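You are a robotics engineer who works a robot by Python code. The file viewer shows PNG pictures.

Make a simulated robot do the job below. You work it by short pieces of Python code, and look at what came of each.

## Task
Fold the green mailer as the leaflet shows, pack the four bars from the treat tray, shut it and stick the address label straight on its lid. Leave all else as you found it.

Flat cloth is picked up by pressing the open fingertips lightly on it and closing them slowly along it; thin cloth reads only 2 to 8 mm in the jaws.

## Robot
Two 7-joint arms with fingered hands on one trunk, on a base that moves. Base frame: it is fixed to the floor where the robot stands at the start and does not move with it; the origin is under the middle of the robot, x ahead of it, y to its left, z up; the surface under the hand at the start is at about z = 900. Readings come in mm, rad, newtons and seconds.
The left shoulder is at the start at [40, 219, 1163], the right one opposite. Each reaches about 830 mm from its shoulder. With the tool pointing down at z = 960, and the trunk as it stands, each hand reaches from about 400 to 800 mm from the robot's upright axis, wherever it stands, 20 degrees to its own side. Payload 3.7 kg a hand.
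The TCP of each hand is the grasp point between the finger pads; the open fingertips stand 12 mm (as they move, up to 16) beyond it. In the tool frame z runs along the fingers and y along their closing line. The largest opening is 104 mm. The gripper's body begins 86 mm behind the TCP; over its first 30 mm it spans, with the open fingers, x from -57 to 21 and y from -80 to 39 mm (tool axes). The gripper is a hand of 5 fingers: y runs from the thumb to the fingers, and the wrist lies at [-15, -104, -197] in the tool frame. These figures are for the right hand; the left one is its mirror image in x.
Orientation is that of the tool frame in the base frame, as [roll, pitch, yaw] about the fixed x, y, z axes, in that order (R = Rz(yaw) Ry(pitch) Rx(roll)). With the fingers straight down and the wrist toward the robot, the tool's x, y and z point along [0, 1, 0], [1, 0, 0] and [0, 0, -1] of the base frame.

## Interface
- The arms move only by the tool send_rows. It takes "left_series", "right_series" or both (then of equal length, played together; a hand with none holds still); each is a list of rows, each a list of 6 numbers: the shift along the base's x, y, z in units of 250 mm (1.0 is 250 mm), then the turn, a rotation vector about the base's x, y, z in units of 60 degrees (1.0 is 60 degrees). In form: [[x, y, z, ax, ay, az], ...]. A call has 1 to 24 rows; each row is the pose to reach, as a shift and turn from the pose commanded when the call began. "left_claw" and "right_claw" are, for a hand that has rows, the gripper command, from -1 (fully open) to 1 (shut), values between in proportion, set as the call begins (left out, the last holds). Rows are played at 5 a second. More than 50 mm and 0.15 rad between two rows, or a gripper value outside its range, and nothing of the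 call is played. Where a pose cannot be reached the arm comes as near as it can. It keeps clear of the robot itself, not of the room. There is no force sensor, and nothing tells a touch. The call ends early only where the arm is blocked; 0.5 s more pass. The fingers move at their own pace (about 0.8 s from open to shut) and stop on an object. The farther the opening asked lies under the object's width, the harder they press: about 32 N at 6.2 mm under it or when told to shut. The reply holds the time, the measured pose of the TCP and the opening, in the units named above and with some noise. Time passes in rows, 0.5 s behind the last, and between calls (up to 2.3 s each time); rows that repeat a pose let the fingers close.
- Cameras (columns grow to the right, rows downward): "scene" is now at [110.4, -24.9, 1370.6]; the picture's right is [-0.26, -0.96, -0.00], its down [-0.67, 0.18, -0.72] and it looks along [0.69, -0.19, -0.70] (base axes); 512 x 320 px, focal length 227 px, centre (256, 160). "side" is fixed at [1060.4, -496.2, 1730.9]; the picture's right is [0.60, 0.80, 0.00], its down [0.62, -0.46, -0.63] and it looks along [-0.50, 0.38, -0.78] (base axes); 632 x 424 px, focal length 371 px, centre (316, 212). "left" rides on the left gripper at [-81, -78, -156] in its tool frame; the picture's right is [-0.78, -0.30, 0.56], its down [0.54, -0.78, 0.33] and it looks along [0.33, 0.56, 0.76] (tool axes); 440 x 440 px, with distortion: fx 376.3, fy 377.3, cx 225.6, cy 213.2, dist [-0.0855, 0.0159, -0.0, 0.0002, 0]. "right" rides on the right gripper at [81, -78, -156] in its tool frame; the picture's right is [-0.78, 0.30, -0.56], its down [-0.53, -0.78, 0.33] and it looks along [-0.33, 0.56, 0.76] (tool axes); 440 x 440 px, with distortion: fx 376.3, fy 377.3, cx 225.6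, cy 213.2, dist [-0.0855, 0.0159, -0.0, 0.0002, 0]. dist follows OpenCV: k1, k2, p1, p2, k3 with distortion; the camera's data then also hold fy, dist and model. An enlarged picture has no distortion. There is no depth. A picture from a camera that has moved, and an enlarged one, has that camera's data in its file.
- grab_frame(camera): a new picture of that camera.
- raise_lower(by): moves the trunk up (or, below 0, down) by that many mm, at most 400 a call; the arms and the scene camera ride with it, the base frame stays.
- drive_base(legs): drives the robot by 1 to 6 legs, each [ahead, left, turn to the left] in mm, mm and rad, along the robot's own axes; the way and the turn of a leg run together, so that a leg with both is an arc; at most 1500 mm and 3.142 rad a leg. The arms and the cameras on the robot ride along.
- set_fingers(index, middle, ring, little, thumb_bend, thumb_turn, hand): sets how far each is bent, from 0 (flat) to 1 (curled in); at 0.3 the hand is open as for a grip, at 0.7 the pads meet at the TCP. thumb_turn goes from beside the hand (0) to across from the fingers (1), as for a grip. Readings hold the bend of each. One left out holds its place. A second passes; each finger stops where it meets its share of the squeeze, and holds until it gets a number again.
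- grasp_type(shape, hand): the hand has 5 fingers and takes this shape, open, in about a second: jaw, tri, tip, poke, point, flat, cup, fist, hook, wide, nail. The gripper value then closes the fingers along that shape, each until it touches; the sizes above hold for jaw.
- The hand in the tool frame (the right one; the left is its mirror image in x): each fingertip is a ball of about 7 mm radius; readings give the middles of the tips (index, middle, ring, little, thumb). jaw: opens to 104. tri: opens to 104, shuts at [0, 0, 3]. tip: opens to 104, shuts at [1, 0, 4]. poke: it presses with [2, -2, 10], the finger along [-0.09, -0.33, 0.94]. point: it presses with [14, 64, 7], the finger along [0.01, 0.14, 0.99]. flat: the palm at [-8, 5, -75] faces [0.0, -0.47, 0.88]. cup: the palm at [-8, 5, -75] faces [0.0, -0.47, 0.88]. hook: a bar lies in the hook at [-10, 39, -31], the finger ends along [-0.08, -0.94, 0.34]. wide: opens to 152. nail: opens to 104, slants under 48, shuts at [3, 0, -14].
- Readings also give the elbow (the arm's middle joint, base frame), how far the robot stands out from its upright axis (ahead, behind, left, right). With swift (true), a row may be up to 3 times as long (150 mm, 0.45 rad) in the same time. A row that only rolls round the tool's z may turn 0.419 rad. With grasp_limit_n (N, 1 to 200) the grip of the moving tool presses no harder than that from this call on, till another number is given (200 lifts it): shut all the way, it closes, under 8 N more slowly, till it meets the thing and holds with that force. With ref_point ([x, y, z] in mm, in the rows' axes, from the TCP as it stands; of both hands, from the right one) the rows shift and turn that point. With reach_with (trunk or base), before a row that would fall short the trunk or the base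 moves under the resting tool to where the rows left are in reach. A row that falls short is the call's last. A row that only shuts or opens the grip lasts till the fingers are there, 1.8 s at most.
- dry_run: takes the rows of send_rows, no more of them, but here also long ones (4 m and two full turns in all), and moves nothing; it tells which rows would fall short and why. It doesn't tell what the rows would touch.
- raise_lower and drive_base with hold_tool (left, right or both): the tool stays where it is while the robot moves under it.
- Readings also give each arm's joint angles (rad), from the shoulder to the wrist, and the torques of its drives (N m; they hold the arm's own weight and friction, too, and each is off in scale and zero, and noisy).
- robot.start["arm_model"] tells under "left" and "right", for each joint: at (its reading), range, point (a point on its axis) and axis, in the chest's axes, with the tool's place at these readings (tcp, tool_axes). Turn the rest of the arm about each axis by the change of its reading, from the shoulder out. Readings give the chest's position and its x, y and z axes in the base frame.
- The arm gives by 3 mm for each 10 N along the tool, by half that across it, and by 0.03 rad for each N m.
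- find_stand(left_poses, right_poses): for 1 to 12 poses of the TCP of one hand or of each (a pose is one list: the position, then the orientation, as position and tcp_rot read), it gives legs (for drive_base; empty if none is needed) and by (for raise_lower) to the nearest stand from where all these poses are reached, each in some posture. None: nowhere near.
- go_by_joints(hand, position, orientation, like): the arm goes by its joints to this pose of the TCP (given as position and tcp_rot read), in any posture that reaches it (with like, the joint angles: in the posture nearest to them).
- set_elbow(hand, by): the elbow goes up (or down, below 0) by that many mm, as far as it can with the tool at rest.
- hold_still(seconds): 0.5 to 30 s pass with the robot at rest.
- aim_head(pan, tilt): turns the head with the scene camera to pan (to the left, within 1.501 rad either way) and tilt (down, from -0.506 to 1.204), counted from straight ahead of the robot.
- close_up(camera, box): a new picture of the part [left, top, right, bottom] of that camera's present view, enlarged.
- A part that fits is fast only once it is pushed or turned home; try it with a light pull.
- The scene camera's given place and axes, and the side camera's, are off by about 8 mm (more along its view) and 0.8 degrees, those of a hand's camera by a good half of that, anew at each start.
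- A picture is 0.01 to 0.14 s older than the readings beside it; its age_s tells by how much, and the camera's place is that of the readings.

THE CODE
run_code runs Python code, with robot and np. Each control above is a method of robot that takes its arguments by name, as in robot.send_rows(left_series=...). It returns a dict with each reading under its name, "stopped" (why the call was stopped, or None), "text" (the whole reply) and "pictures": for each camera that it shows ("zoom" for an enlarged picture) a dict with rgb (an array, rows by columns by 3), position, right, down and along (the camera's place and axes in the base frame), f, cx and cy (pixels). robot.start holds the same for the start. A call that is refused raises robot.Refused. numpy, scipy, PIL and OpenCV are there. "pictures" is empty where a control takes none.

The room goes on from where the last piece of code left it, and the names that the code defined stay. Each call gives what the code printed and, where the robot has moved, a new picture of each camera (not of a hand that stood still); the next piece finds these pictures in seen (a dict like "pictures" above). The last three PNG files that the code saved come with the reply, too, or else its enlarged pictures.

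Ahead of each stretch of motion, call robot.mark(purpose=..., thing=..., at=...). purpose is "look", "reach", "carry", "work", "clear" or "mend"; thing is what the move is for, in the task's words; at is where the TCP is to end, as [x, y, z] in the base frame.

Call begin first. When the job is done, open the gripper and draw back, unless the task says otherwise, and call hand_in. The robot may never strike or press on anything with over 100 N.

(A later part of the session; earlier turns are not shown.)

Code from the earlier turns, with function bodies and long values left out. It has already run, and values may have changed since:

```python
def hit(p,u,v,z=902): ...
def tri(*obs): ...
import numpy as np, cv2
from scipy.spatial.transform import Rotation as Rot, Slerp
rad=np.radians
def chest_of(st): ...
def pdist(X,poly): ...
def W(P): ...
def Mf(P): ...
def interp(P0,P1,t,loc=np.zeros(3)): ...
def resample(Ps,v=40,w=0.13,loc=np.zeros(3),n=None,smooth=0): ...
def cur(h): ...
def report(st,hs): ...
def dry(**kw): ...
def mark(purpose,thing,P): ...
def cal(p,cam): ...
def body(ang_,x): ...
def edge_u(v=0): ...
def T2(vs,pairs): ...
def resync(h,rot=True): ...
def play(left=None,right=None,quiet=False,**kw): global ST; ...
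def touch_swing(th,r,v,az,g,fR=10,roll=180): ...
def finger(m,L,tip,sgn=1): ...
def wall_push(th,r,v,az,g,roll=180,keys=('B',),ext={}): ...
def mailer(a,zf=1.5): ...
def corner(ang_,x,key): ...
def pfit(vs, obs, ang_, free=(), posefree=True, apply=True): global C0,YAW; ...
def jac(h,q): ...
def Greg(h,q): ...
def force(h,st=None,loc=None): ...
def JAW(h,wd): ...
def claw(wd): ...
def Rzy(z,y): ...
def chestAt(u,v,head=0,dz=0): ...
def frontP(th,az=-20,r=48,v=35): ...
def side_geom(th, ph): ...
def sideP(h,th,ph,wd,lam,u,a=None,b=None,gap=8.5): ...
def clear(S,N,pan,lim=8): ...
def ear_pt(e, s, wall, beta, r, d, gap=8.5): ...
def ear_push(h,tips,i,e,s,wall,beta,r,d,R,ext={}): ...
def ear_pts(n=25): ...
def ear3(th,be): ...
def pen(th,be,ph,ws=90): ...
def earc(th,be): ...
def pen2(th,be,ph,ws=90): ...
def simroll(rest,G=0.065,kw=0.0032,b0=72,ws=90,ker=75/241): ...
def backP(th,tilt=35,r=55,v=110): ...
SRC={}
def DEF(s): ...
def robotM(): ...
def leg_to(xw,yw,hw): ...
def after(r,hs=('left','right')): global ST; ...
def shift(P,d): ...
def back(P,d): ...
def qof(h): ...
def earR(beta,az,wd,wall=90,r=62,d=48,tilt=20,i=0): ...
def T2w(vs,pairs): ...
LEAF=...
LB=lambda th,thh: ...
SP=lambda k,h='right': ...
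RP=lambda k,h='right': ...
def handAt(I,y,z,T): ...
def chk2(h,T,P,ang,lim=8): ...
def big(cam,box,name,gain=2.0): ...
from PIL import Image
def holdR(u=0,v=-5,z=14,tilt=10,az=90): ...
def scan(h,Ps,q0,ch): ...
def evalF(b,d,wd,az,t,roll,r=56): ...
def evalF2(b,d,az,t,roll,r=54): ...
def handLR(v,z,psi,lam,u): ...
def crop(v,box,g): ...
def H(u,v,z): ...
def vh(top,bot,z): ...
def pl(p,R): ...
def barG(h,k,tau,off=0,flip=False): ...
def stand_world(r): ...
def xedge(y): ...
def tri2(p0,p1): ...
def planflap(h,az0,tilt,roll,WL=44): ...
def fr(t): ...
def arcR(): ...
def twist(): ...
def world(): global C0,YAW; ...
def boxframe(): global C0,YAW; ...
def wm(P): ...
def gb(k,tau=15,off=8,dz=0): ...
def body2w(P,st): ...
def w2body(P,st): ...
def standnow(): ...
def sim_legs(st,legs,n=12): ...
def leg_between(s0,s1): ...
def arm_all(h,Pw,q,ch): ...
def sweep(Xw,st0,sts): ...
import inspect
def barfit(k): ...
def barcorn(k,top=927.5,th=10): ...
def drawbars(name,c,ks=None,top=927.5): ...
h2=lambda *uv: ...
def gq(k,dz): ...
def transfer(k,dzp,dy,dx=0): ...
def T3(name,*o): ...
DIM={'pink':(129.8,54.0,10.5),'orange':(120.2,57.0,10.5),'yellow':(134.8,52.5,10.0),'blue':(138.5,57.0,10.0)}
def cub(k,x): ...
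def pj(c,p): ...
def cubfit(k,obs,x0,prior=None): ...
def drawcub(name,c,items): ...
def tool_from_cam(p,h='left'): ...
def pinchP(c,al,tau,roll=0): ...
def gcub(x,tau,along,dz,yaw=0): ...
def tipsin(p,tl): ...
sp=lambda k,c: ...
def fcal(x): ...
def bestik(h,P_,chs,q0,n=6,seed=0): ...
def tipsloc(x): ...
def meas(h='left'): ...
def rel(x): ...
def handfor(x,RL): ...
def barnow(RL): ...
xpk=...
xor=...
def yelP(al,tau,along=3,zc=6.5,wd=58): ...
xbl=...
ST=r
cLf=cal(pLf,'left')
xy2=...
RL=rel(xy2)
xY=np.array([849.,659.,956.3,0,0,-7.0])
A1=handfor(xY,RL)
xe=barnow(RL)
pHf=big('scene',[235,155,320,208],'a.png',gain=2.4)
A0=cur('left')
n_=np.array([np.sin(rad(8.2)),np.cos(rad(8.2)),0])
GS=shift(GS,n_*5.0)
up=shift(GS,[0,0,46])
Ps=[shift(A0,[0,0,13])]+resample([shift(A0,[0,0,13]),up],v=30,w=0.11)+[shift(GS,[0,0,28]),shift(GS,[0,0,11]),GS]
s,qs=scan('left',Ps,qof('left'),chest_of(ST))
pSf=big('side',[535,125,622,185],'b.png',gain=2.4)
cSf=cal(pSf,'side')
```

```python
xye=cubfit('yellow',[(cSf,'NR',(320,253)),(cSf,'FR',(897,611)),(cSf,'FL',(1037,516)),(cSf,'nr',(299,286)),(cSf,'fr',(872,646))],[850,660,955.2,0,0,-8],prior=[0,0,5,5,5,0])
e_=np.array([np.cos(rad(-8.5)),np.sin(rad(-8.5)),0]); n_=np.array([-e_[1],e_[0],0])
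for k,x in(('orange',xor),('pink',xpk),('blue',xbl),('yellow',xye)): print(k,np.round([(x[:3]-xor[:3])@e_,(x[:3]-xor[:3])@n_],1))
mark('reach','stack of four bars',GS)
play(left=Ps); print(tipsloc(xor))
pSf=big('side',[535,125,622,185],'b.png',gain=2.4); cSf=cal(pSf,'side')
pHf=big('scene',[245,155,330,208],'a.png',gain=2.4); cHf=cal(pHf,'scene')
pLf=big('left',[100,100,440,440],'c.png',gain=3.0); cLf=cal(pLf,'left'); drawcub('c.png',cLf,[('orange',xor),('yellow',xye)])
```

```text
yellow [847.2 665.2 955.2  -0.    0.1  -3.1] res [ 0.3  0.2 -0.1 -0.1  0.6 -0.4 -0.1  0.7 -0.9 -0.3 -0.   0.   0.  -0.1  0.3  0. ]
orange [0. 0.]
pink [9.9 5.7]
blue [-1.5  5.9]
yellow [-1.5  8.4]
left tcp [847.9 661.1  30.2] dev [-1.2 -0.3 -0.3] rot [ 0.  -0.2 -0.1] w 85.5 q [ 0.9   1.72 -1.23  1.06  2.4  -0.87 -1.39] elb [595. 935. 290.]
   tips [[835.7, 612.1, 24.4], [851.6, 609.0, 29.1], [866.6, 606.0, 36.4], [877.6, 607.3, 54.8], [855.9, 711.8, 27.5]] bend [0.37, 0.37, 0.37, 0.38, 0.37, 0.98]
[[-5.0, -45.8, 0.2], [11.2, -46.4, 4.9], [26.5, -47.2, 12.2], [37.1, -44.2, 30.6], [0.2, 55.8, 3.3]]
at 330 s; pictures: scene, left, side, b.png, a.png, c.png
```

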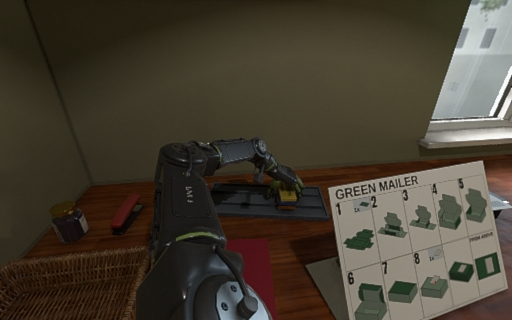

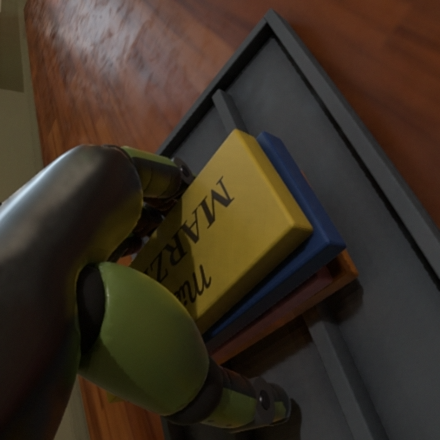

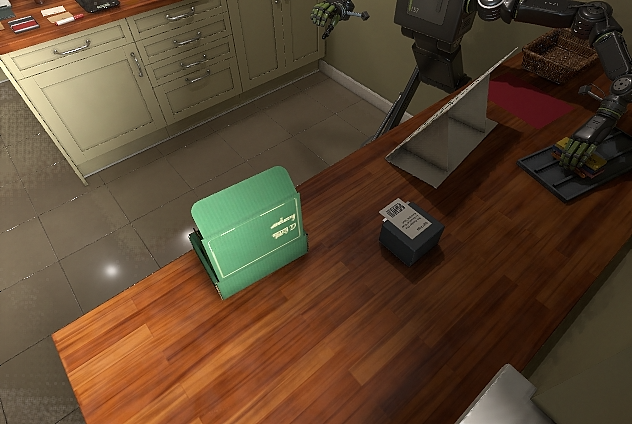

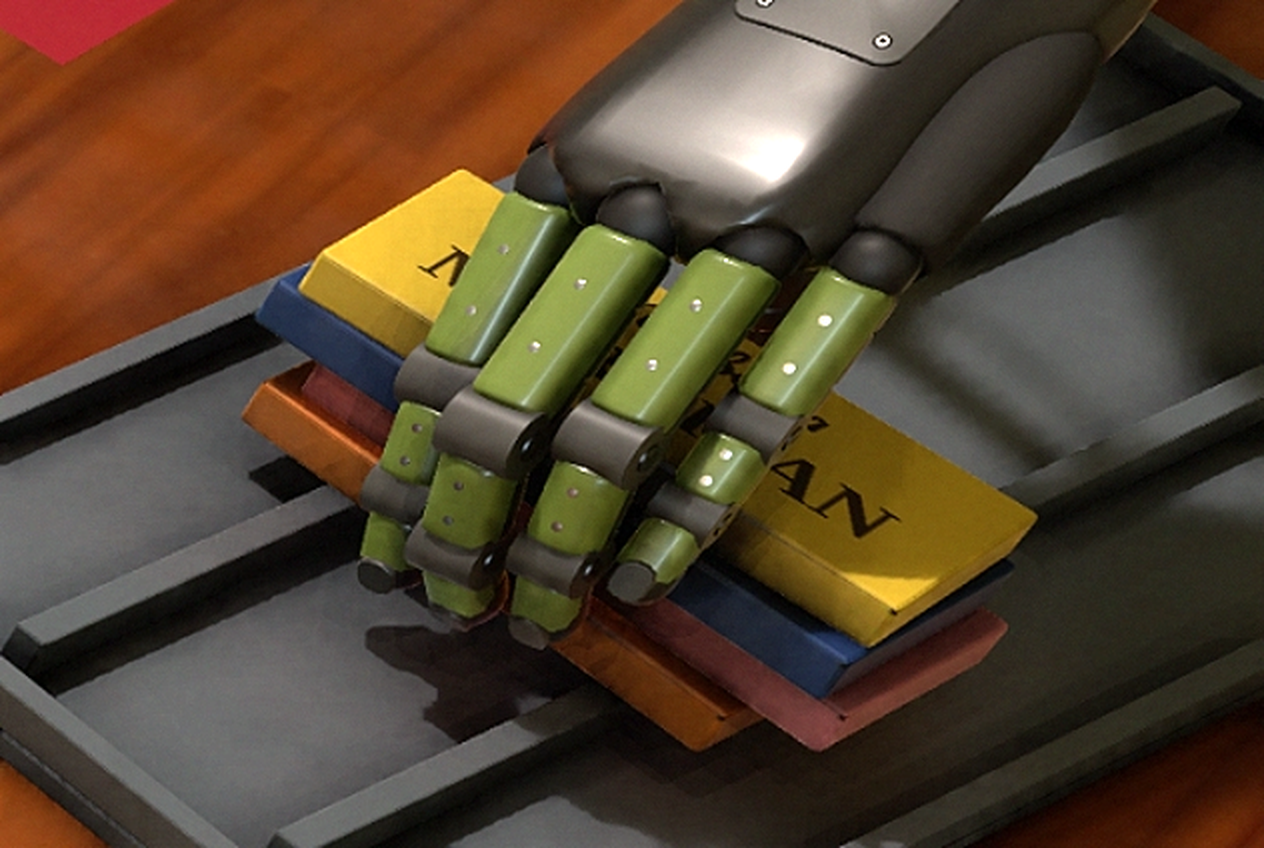

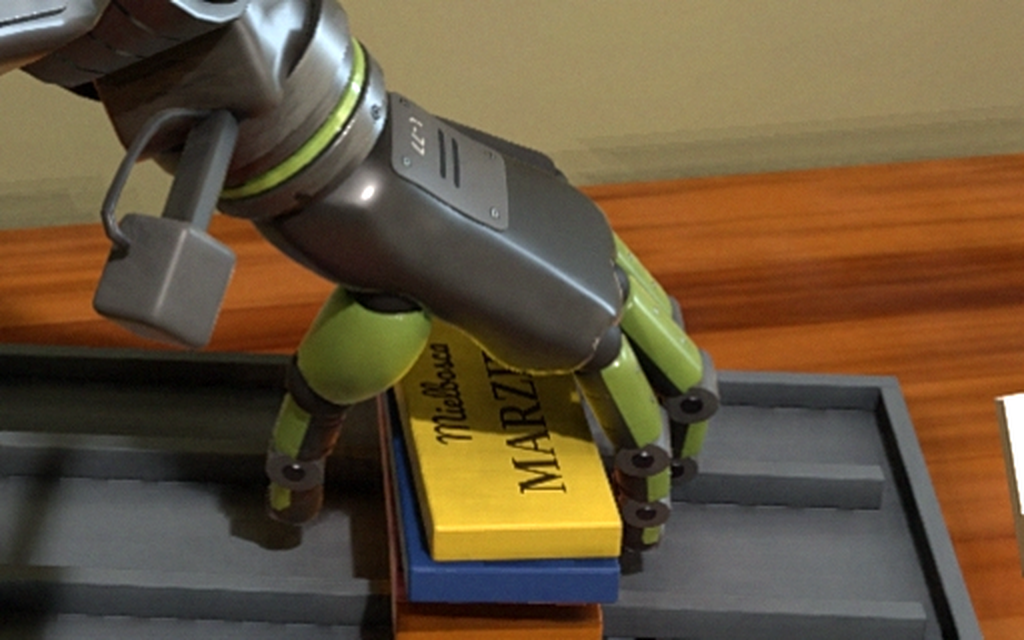

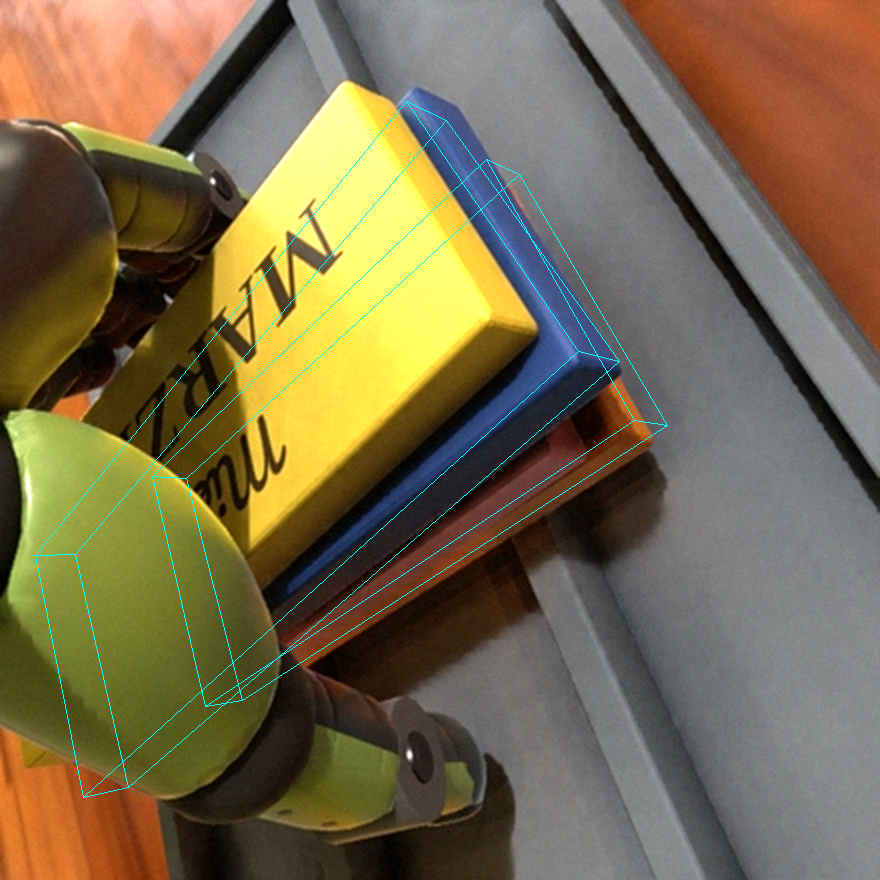

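```python
for n,a,b,c in[('y NR',(345,81),(320,253),(620,521)),('y NL',(492,319),(461,168),(432,526)),('y nr',(385,100),(299,286),(620,556)),('b NR',(413,87),(279,280),(618,568)),('b nr',(452,103),(256,316),(617,601)),('o NR',None,(263,383),(602,616)),('y nl',(538,332),None,(433,560)),('b NL',(583,359),None,(410,570)),('b nl',(621,372),None,(411,601))]:
    o=[(cc,*h2(*uv)) for cc,uv in((cLf,a),(cSf,b),(cHf,c)) if uv]
    print(n,tri(*o), tri(o[0],o[1]) if len(o)>2 else '')
print('orange nl',hit(cLf,*h2(654,439),919),cub('orange',xor)['nl'])
```

```text
y NR (array([780.76, 634.7 , 965.23]), [1.9, 0.8, 1.7]) (array([781.31, 634.21, 966.25]), [1.1, 1.1])
y NL (array([783.64, 686.35, 965.13]), [2.4, 1.2, 2.0]) (array([784.2 , 686.05, 966.54]), [1.5, 1.5])
y nr (array([780.5 , 634.45, 955.06]), [2.4, 1.2, 2.7]) (array([781.35, 634.33, 956.76]), [1.1, 1.1])
b NR (array([776.19, 635.78, 953.37]), [2.0, 1.0, 2.0]) (array([776.83, 635.65, 954.64]), [1.1, 1.1])
b nr (array([775.94, 635.39, 942.84]), [2.0, 1.1, 2.3]) (array([776.69, 635.29, 944.37]), [0.8, 0.8])
o NR (array([784.05, 636.65, 929.27]), [0.5, 0.5]) 
y nl (array([788.05, 683.52, 948.87]), [1.2, 1.2]) 
b NL (array([785.94, 690.44, 947.18]), [0.9, 0.9]) 
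b nl (array([786.91, 689.83, 935.53]), [0.5, 0.5]) 
orange nl [795.36 693.89 919.  ] [792.23 693.72 918.92]
at 330 s; pictures: none, as the robot has not moved
```

```python
DIM['pink']=(129.8,54.0,14.0); DIM['blue']=(138.5,57.0,10.4); DIM['yellow']=(134.8,52.5,10.3)
r=robot.set_fingers(hand='left',index=0.7,middle=0.7,thumb_bend=0.7); ST=r; report(ST,['left']); print(tipsloc(xor))
pSf=big('side',[535,125,622,185],'b.png',gain=2.4); cSf=cal(pSf,'side'); drawcub('b.png',cSf,[('orange',xor)])
pHf=big('scene',[245,160,330,213],'a.png',gain=2.4); cHf=cal(pHf,'scene')
pLf=big('left',[100,100,440,440],'c.png',gain=3.0); cLf=cal(pLf,'left'); drawcub('c.png',cLf,[('orange',xor)])
r=robot.dry_run(left_series=[[0,0,0,0,0,0]]); print(r['text'])
```

```text
left tcp [848.  663.1  32.9] dev [-1.1  1.7  2.4] rot [-0.3 -0.2  0.1] w 52.8 q [ 0.9   1.73 -1.23  1.06  2.4  -0.87 -1.39] elb [593. 937. 291.]
   tips [[832.4, 622.9, 23.2], [858.0, 619.3, 27.8], [867.9, 608.4, 40.0], [877.3, 608.7, 58.6], [851.0, 688.5, 26.4]] bend [0.41, 0.4, 0.37, 0.38, 0.36, 1.0]
[[-9.9, -35.6, -1.0], [16.0, -35.3, 3.6], [27.4, -44.7, 15.8], [36.6, -42.9, 34.4], [-1.2, 32.1, 2.2]]
every row is in reach
left fingertips at the last pose, as now bent (base frame): [[833.0, 621.0, 921.0], [859.0, 617.0, 924.0], [868.0, 607.0, 937.0], [878.0, 606.0, 955.0], [853.0, 686.0, 924.0]]
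at 331 s; pictures: scene, left, side, b.png, a.png, c.png
```

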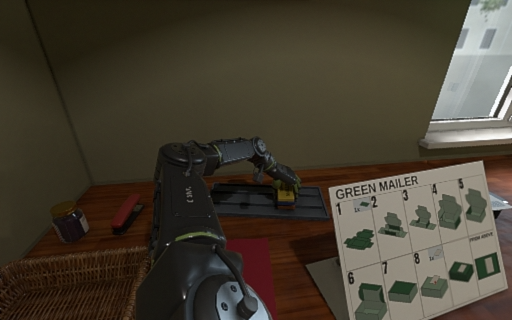

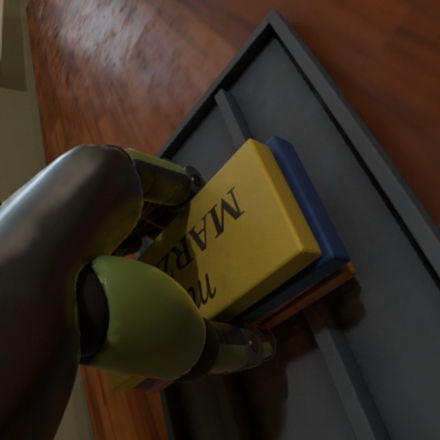

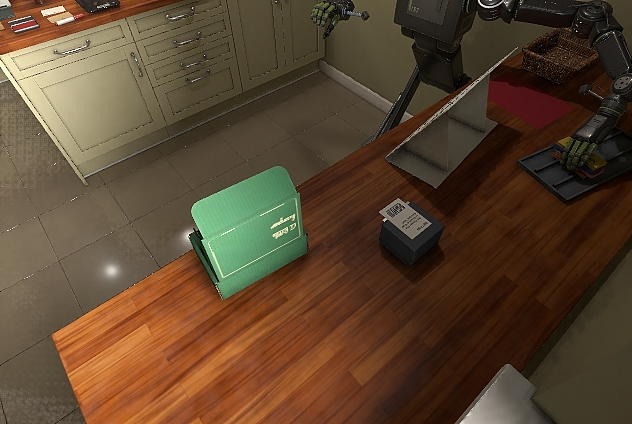

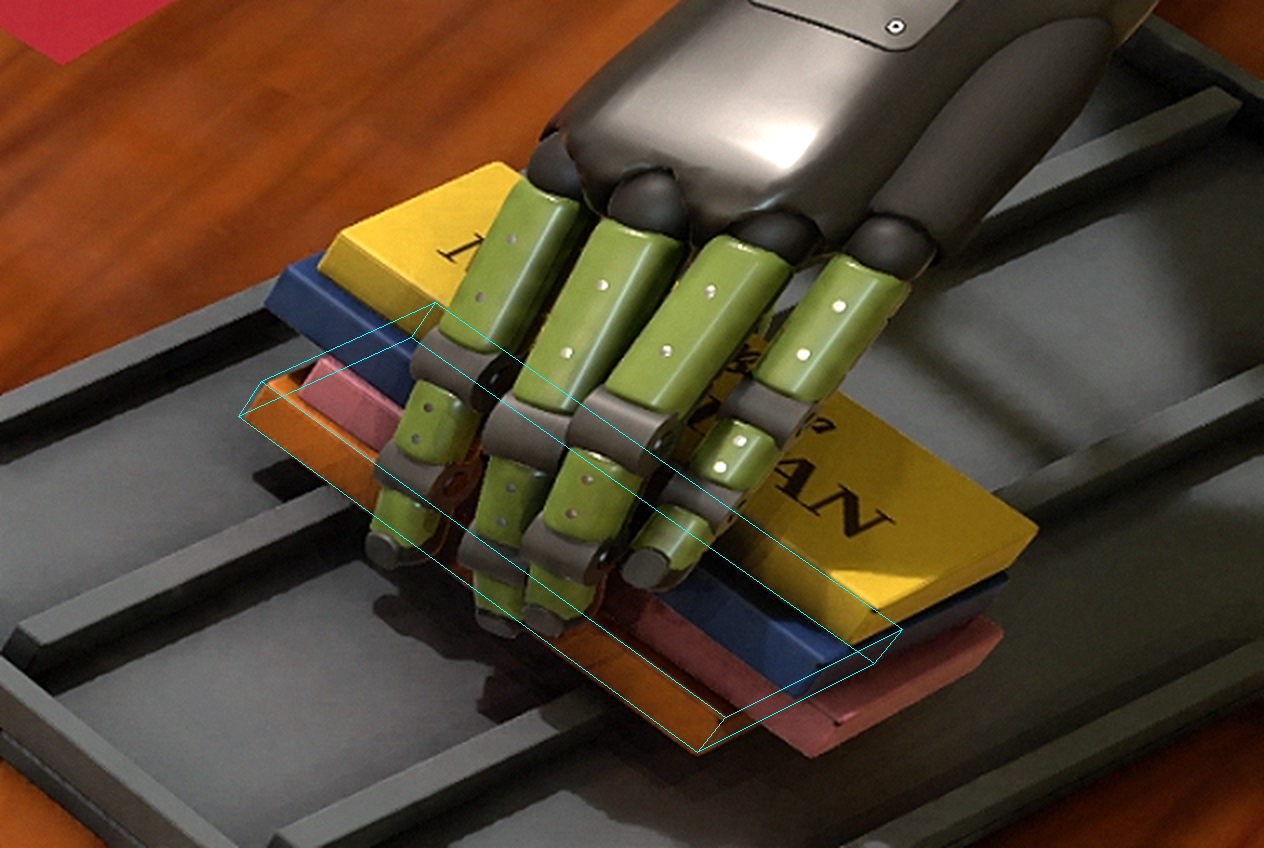

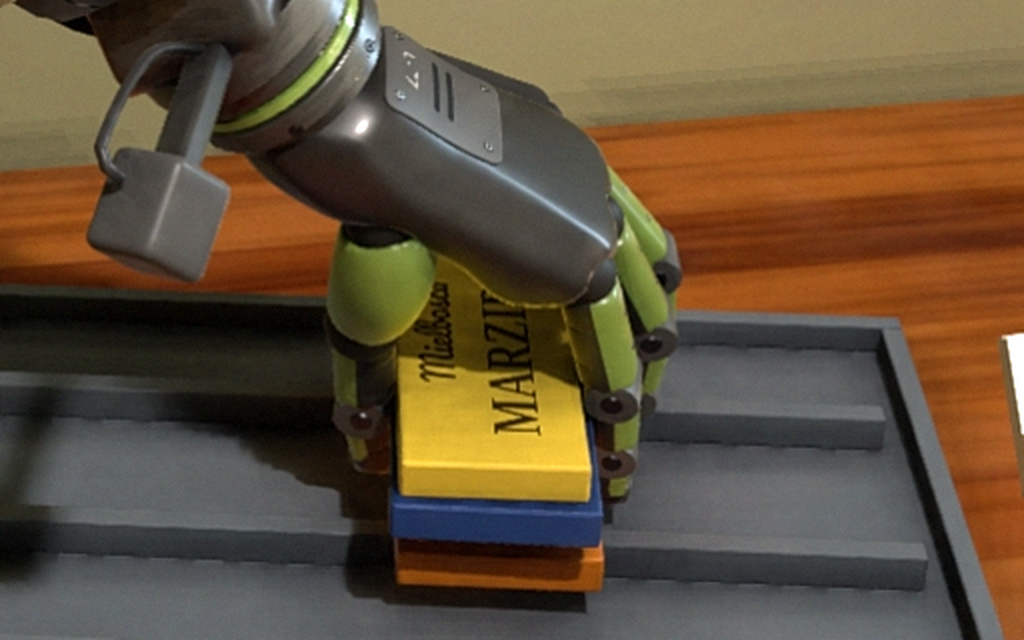

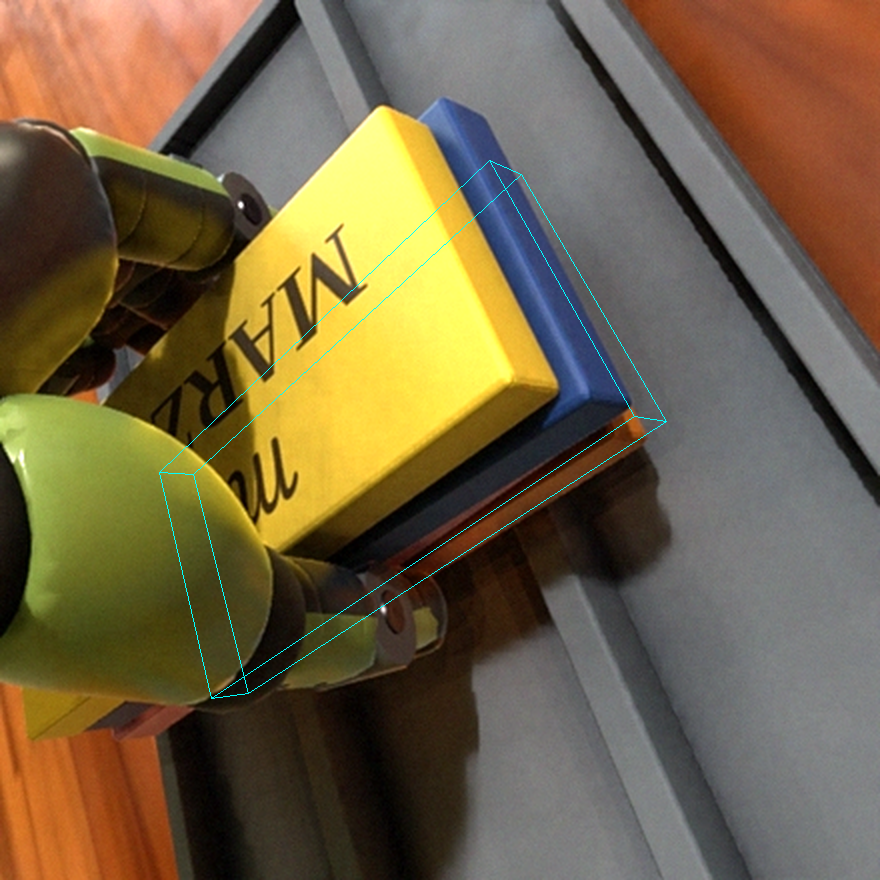

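```python
RL=rel(xor); A0=cur('left')
Ps=[shift(A0,[0,0,7]),shift(A0,[0,0,15]),shift(A0,[0,0,24])]
mark('carry','stack of four bars',Ps[-1])
play(left=Ps); xe=barnow(RL); print(xe)
pSg=big('side',[535,125,622,185],'b.png',gain=2.4); cSg=cal(pSg,'side'); drawcub('b.png',cSg,[('orange',xe)])
pHg=big('scene',[245,160,330,213],'a.png',gain=2.4); cHg=cal(pHg,'scene')
pLg=big('left',[100,100,440,440],'c.png',gain=3.0); cLg=cal(pLg,'left'); drawcub('c.png',cLg,[('orange',xe)])
```

```text
left tcp [848.8 661.3  53.5] dev [-0.3 -0.1 -1. ] rot [-0.  -0.3 -0.2] w 52.8 q [ 0.9   1.74 -1.16  1.06  2.33 -0.92 -1.33] elb [590. 940. 293.]
   tips [[833.2, 619.9, 44.6], [858.5, 615.4, 47.7], [868.5, 606.5, 60.4], [877.8, 606.7, 79.0], [854.1, 684.3, 46.6]] bend [0.41, 0.39, 0.37, 0.38, 0.36, 1.0]
[848.22 654.85 944.76   0.29  -0.08  -8.76]
at 332 s; pictures: scene, left, side, b.png, a.png, c.png
```

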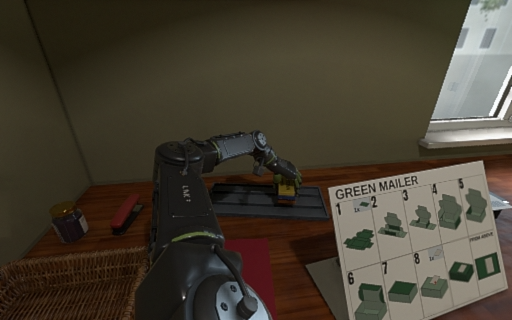

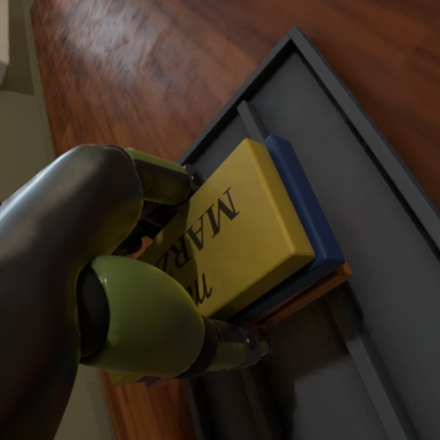

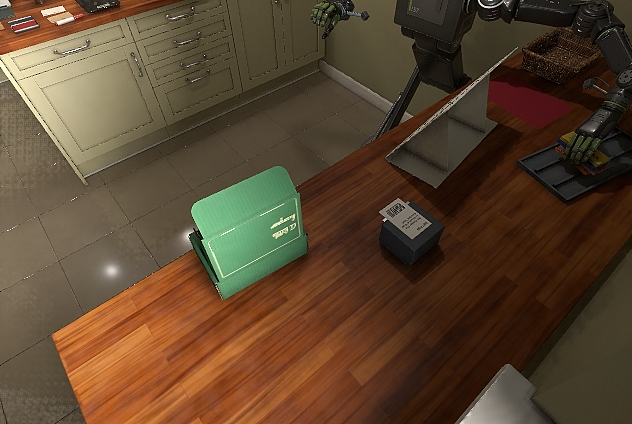

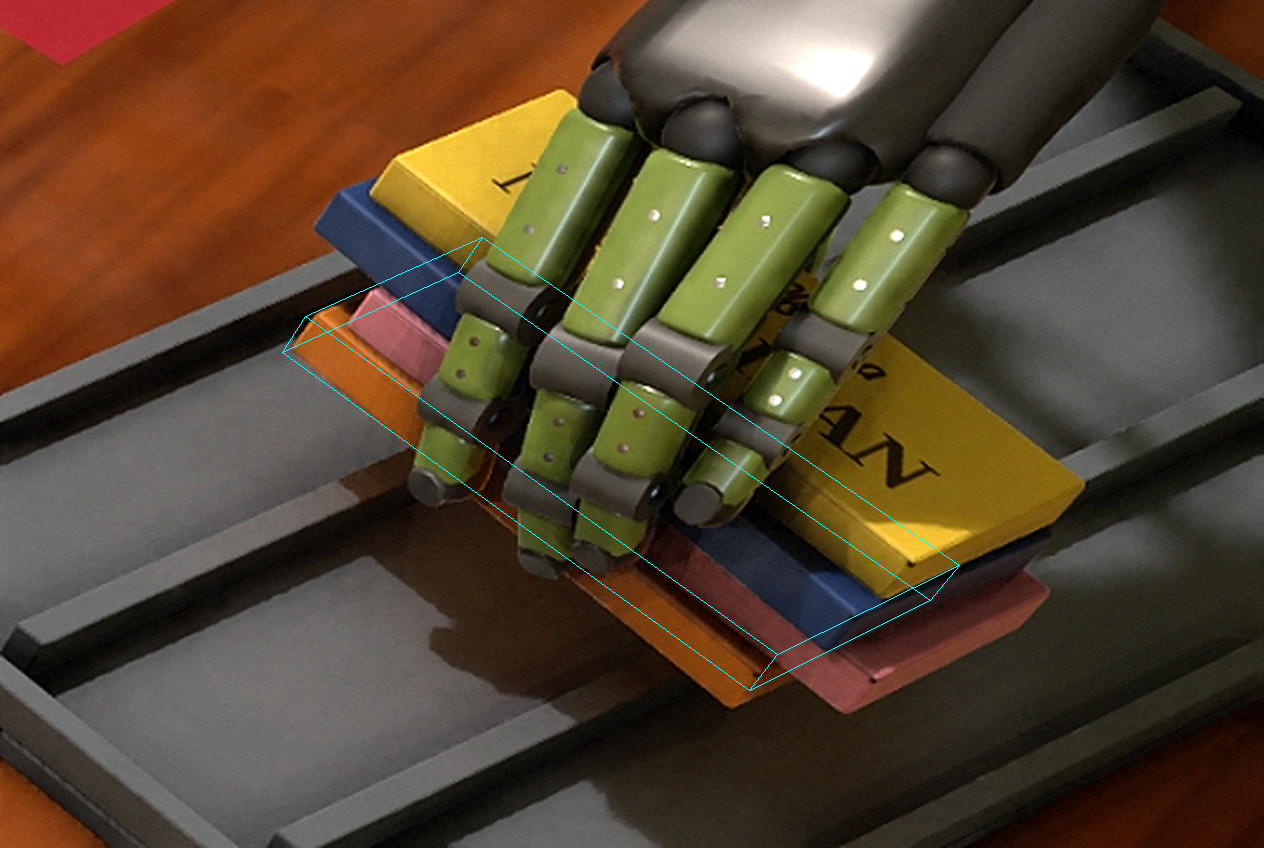

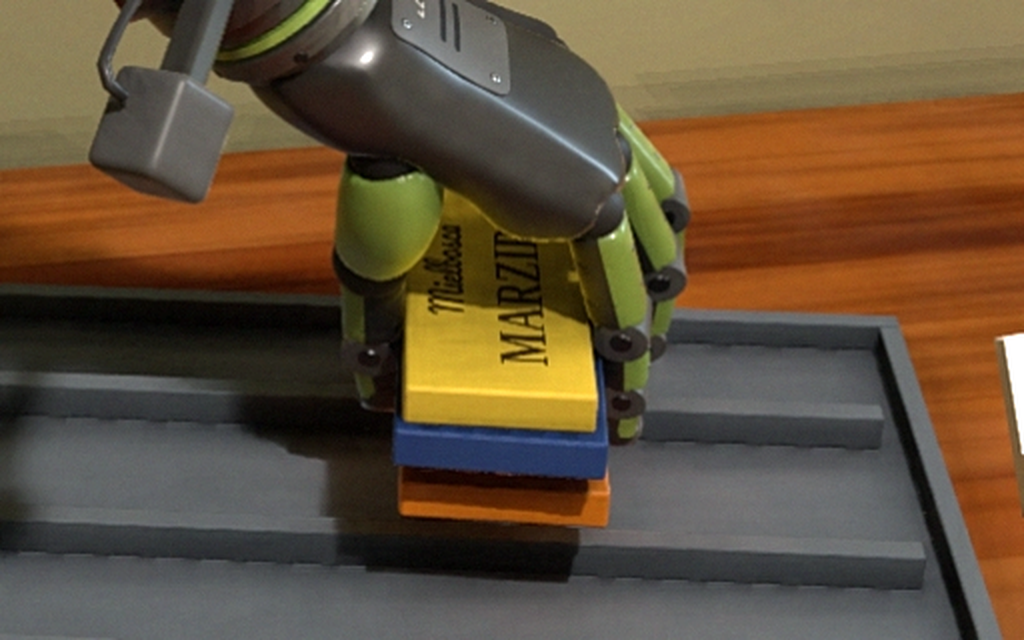

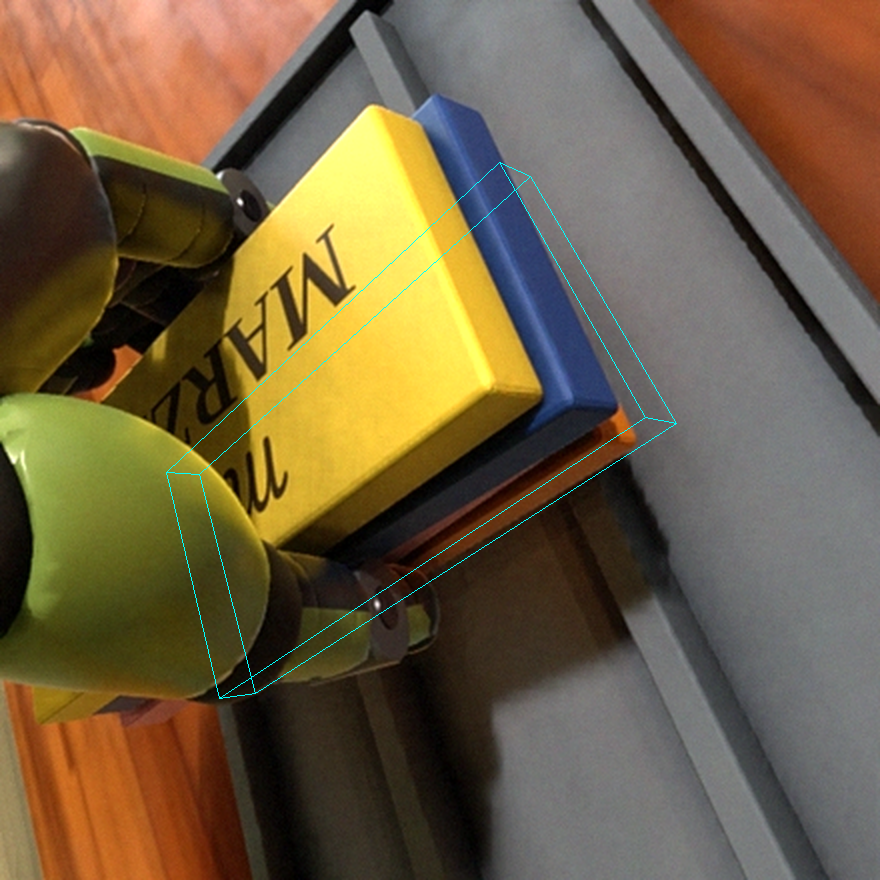

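```python
xo4=cubfit('orange',[(cSg,'NR',(313,317)),(cSg,'nr',(292,350)),(cSg,'FR',(757,677)),(cSg,'fr',(733,709)),(cLg,'nl',(636,441)),(cLg,('nl','fl'),(432,577)),(cHg,'nl',(400,514)),(cHg,'nr',(607,527))],xe,prior=[0,0,0,.05,.05,0])
RL=rel(xo4); print(RL[0],tipsloc(xo4))
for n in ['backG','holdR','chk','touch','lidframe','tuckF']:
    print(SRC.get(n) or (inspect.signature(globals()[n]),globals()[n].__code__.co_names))
```

```text
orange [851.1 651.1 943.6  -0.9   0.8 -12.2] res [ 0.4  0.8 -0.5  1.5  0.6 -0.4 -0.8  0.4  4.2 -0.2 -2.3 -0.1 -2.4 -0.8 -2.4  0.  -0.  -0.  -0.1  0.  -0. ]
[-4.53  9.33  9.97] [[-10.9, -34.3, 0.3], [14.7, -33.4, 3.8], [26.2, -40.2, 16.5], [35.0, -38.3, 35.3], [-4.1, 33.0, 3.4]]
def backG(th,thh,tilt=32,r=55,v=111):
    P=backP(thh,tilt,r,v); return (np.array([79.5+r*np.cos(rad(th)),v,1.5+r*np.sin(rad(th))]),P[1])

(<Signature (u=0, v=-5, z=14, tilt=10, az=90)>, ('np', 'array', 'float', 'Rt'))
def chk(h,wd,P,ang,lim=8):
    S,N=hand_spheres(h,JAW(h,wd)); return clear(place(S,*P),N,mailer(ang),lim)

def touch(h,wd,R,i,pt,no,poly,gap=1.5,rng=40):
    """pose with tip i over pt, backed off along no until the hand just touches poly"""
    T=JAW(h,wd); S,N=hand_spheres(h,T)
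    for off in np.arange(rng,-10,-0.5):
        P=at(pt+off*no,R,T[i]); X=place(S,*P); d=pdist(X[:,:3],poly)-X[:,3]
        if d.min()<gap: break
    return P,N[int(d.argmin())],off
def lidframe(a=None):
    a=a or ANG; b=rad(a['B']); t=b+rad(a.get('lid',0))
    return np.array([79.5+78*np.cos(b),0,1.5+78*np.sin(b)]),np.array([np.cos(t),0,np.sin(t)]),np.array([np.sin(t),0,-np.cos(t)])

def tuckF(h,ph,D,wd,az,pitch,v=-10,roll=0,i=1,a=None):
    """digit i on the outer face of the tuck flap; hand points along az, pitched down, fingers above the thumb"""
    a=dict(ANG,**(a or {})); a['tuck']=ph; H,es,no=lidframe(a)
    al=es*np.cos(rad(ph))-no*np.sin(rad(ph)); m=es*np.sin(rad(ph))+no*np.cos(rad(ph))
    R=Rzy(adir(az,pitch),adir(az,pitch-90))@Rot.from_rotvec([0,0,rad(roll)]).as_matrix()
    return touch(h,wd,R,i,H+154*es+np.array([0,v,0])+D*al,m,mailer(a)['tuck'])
at 332 s; pictures: none, as the robot has not moved
```

```python
xo4=np.r_[xo4[:3],0.5,2.0,-11.0]; RL=rel(xo4)
A0=cur('left')
K=[A0,handfor([846,665,965,0,0.5,-11],RL),handfor([815,740,995,0,0,-8],RL),handfor([760,800,1012,0,0,-2],RL)]
Ps=resample(K,v=30,w=0.06,smooth=1); Ps=[interp(A0,Ps[0],0.45)]+Ps[:-1]+[interp(Ps[-2],Ps[-1],0.65),Ps[-1]]
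print([np.round(p[0]).astype(int).tolist() for p in Ps]); s,qs=scan('left',Ps,qof('left'),chest_of(ST)); print(s,np.round(qs[-1],2),leaf_clear('left',Ps)); dry(left=Ps)
mark('carry','stack of four bars',Ps[-1])
play(left=Ps)
pLh=big('left',[100,100,440,440],'c.png',gain=3.0)
def cmpimg(p,q,name):
    a=np.array(Image.fromarray(p['rgb']).convert('L')).astype(float); b=np.array(Image.fromarray(q['rgb']).convert('L')).astype(float)
    a*=110/np.percentile(a,80); b*=110/np.percentile(b,80)
    Image.fromarray(np.clip(np.dstack([a,b,b]),0,255).astype('uint8')).resize((880,880),Image.LANCZOS).save(name)
cmpimg(pLg,pLh,'b.png')
```

```text
[[846, 669, 64], [842, 678, 76], [832, 702, 85], [822, 726, 95], [812, 750, 104], [793, 770, 110], [774, 790, 116], [762, 803, 120], [756, 810, 122]]
0.22(j2@8) [ 1.33  2.34 -1.4   1.72  2.1  -0.93 -1.03] [245, 247, 247, 246, 245, 238, 233, 231, 230]
every row is in reach
left fingertips at the last pose, as now bent (base frame): [[746.0, 766.0, 1013.0], [772.0, 766.0, 1016.0], [783.0, 759.0, 1030.0], [792.0, 760.0, 1048.0], [757.0, 834.0, 1015.0]]
left tcp [757.8 809.9 120.8] dev [ 2.   0.1 -0.9] rot [ 0.1 -0.1  0. ] w 52.8 q [ 1.06  2.38 -1.39  1.71  2.38 -0.77 -1.21] elb [ 480. 1082.  376.]
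   tips [[749.2, 766.5, 111.9], [774.7, 766.1, 116.0], [785.6, 758.9, 129.1], [794.1, 760.7, 148.0], [759.6, 833.4, 113.7]] bend [0.41, 0.39, 0.37, 0.38, 0.36, 1.0]
at 335 s; pictures: scene, left, side, c.png, b.png
```

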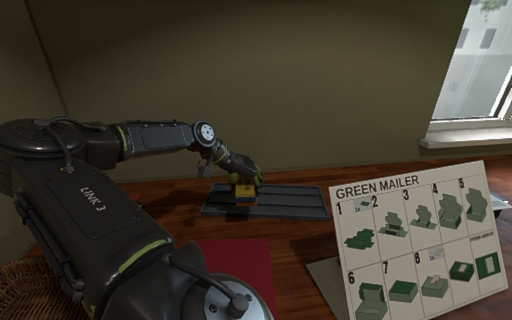

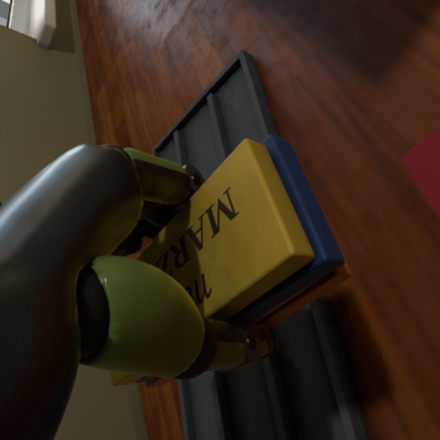

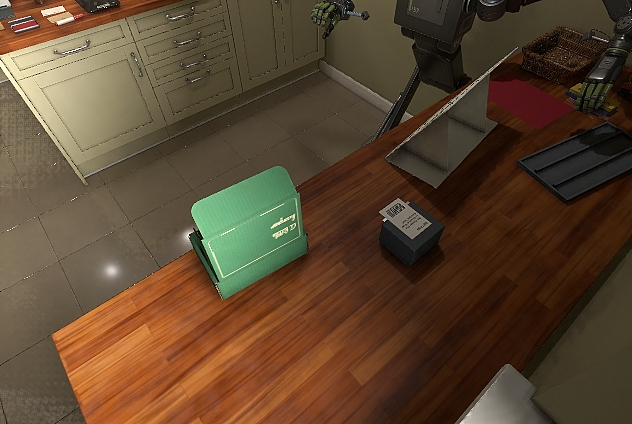

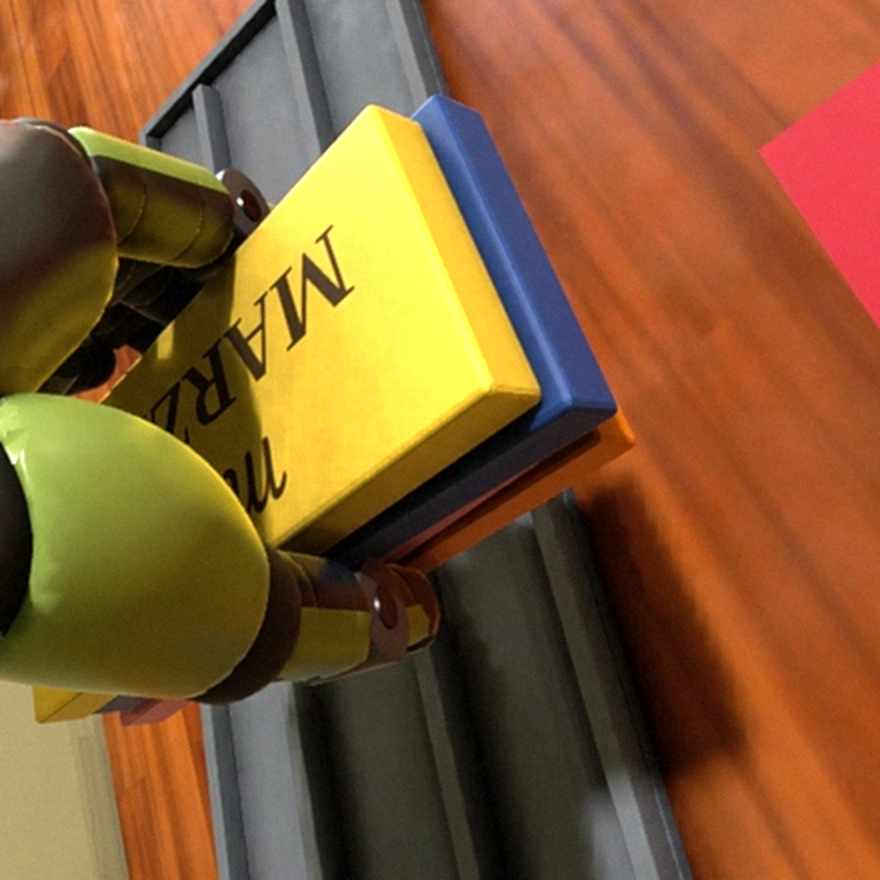

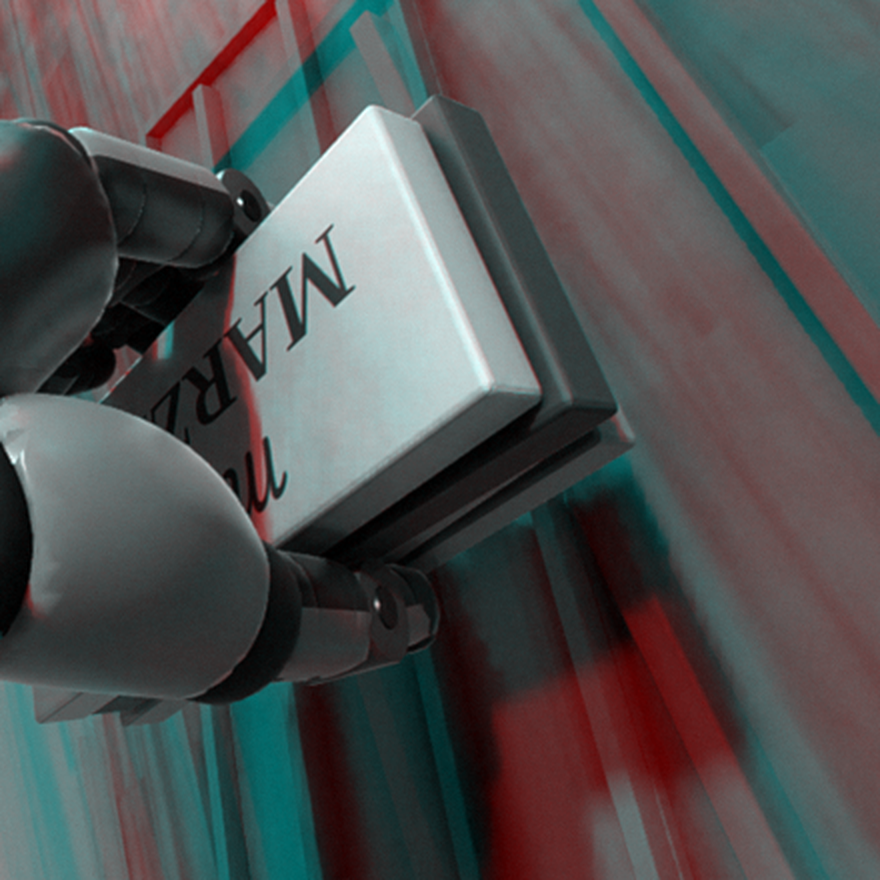

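```python
st0=standnow(); ch=chest_of(ST); world()
xs=barnow(RL); Rb=Rot.from_euler('xyz',xs[3:],degrees=True).as_matrix()
stk=np.array([np.r_[xs[:3]+Rb@np.array([a,b,c]),12] for a in(-62,-30,0,30,66) for b in(-18,18) for c in(6,30)])
XLw,_=arm_all('left',W(cur('left')),qof('left'),ch); XLw=np.vstack([XLw,stk]); XRw,_=arm_all('right',W(cur('right')),qof('right'),ch)
for S3,FS in[((-370,870,-70),(-20,-375,-2)),((-330,860,-72),(-20,-375,-2)),((-400,800,-66),(-20,-375,-2))]:
    legs=[leg_between(st0,S3),leg_between(S3,FS)]; sts=sim_legs(st0,legs,n=10); print(np.round(legs,2).tolist())
    print('L',sweep(XLw,st0,sts).T[:2].tolist(),sweep(XLw,st0,sts)[:,3].max()); print('R',sweep(XRw,st0,sts).T[1:3].tolist())
Pb=w2body(W(cur('left')),st0); print(Pb[0])
def swing(FS):
    boxframe(); chs=chestAt(*FS) if False else (np.array([FS[0],FS[1],1166.]),Rot.from_euler('z',FS[2],degrees=True).as_matrix())
    A0=Mf(body2w(Pb,FS)); x0=barfrom(A0)
    K=[A0]+[handM([u,v,z,0,0,y]) for u,v,z,y in[(x0[0]+95,x0[1]-130,112,x0[5]+4),(-135,300,112,86),(-88,110,112,90),(-70,20,108,90)]]
    return K,chs
def handM(x):
    x=np.array(x,float); Rb=Rot.from_euler('xyz',x[3:6],degrees=True).as_matrix(); return (x[:3]+Rb@RL[0],Rb@RL[1])
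def barfrom(P_):
    Rb=P_[1]@RL[1].T; return np.r_[P_[0]-Rb@RL[0],Rot.from_matrix(Rb).as_euler('xyz',degrees=True)]
for FS in[(-20,-375,-2),(5,-345,-2),(-40,-400,-2)]:
    K,chs=swing(FS); Ps=resample(K+[handM([-25,0,92,0,0,90]),handM([0,0,12,0,0,90])],v=36,w=0.06,smooth=1); s,qs=scan('left',Ps,qof('left'),chs)
    lc=[]; q=qof('left')
    for P_ in Ps[:10]:
        X,q=arm_spheres('left',P_,q,chs); lc.append(int(min((pdist(X[:,:3],poly)-X[:,3]).min() for poly in LEAF)))
    print(FS,np.round(barfrom(K[0])),len(Ps),s,np.round(qs[-1],2),lc)
world()
```

```text
[[-142.85, -416.34, 0.14], [1077.06, -850.55, 1.19]]
L [[196, 183, 180, 186, 193, 207, 216, 221, 234, 251, 271, 243, 214, 192, 179, 180, 193, 210, 220, 223, 220], [965, 975, 985, 997, 1008, 1019, 1029, 1039, 1051, 1063, 1077, 1032, 985, 934, 878, 816, 735, 649, 563, 479, 397]] 1235
R [[670, 697, 724, 752, 780, 808, 837, 866, 895, 925, 954, 867, 779, 692, 607, 522, 429, 331, 232, 160, 135], [-460, -500, -540, -580, -620, -660, -700, -739, -779, -818, -858, -852, -824, -775, -706, -618, -512, -390, -290, -176, -50]]
[[-115.52, -382.53, 0.11], [1055.23, -851.74, 1.22]]
L [[196, 182, 176, 177, 181, 188, 200, 198, 203, 213, 227, 201, 177, 157, 150, 157, 177, 197, 212, 219, 220], [965, 971, 978, 985, 993, 1000, 1007, 1014, 1021, 1029, 1039, 999, 956, 909, 857, 799, 723, 640, 557, 476, 397]] 1211
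R [[670, 695, 719, 744, 770, 796, 823, 850, 877, 904, 932, 847, 763, 679, 597, 515, 423, 327, 230, 160, 135], [-460, -497, -534, -571, -608, -645, -682, -719, -756, -792, -829, -828, -806, -762, -696, -611, -507, -386, -286, -174, -50]]
[[-100.0, -461.73, 0.21], [1024.52, -802.71, 1.12]]
L [[196, 182, 177, 184, 189, 204, 204, 210, 224, 242, 263, 236, 210, 192, 184, 187, 200, 214, 222, 224, 220], [965, 974, 984, 994, 1004, 1012, 1020, 1028, 1038, 1048, 1060, 1015, 968, 918, 862, 801, 719, 637, 555, 475, 397]] 1192
R [[670, 693, 716, 739, 763, 788, 812, 837, 862, 887, 913, 829, 745, 663, 584, 500, 410, 316, 223, 158, 135], [-460, -502, -543, -584, -625, -666, -706, -746, -786, -825, -864, -847, -810, -755, -683, -593, -488, -376, -279, -170, -50]]
[ 178.14  664.15 1021.66]
(-20, -375, -2) [-360.  588.  112.    0.    0.   76.] 22 0.16(j6@13) [ 1.67  0.3  -1.87  1.65  0.94 -1.46  1.42] [227, 214, 201, 188, 176, 168, 167, 170, 179, 194]
(5, -345, -2) [-336.  619.  112.    0.    0.   76.] 23 0.08(j4@9) [ 1.74  0.2  -1.95  1.68  1.02 -1.46  1.54] [199, 186, 174, 162, 151, 144, 144, 151, 162, 180]
(-40, -400, -2) [-379.  563.  112.    0.    0.   76.] 22 0.18(j2@0) [ 1.6   0.37 -1.78  1.62  0.88 -1.46  1.31] [249, 237, 224, 212, 200, 189, 183, 182, 186, 196]
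at 335 s; pictures: none, as the robot has not moved
```

```python
S3=(-385,820,-67); FS=(-25,-380,-2)
legs=[leg_between(st0,S3),leg_between(S3,FS)]
robot.mark(purpose='carry',thing='stack of four bars',at=[float(v) for v in body2w(Pb,FS)[0]])
r=robot.drive_base(legs=legs); after(r); print(standnow(),r['stopped'])
r=robot.aim_head(pan=0.1,tilt=0.78); after(r); report(ST,['left','right'])
pLi=big('left',[100,100,440,440],'c.png',gain=3.0); cmpimg(pLg,pLi,'b.png')
```

```text
resync left [ 0.2 -0.3  0.3]
resync right [ 0.2 -1.2 -1.5]
(-36.1, -377.9, np.float64(-1.3750987083139758)) None
resync left [0.4 0.  0.2]
resync right [ 0.6 -0.9 -1.7]
left tcp [159.8 284.7 121.6] dev [-0.4 -0.  -0.2] rot [0. 0. 0.] w 52.8 q [ 1.06  2.38 -1.39  1.71  2.38 -0.77 -1.21] elb [-170.   80.  372.]
   tips [[199.1, 264.1, 113.0], [206.4, 290.7, 116.8], [216.0, 299.6, 129.9], [216.2, 308.3, 148.8], [137.4, 292.1, 114.5]] bend [0.41, 0.39, 0.37, 0.38, 0.36, 1.0]
right tcp [ 459.  -571.2  208.2] dev [-0.6  0.9  1.7] rot [0. 0. 0.] w 43.7 q [ 1.39  1.23 -1.69  2.39 -0.64 -0.99  1.91] elb [ 107. -894.  242.]
   tips [[472.3, -561.6, 233.3], [476.9, -578.3, 232.5], [476.8, -594.6, 236.1], [470.3, -611.0, 242.6], [449.5, -573.7, 179.2]] bend [0.54, 0.53, 0.53, 0.53, 0.53, 1.0]
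at 426 s; pictures: scene, right, left, side, c.png, b.png
```

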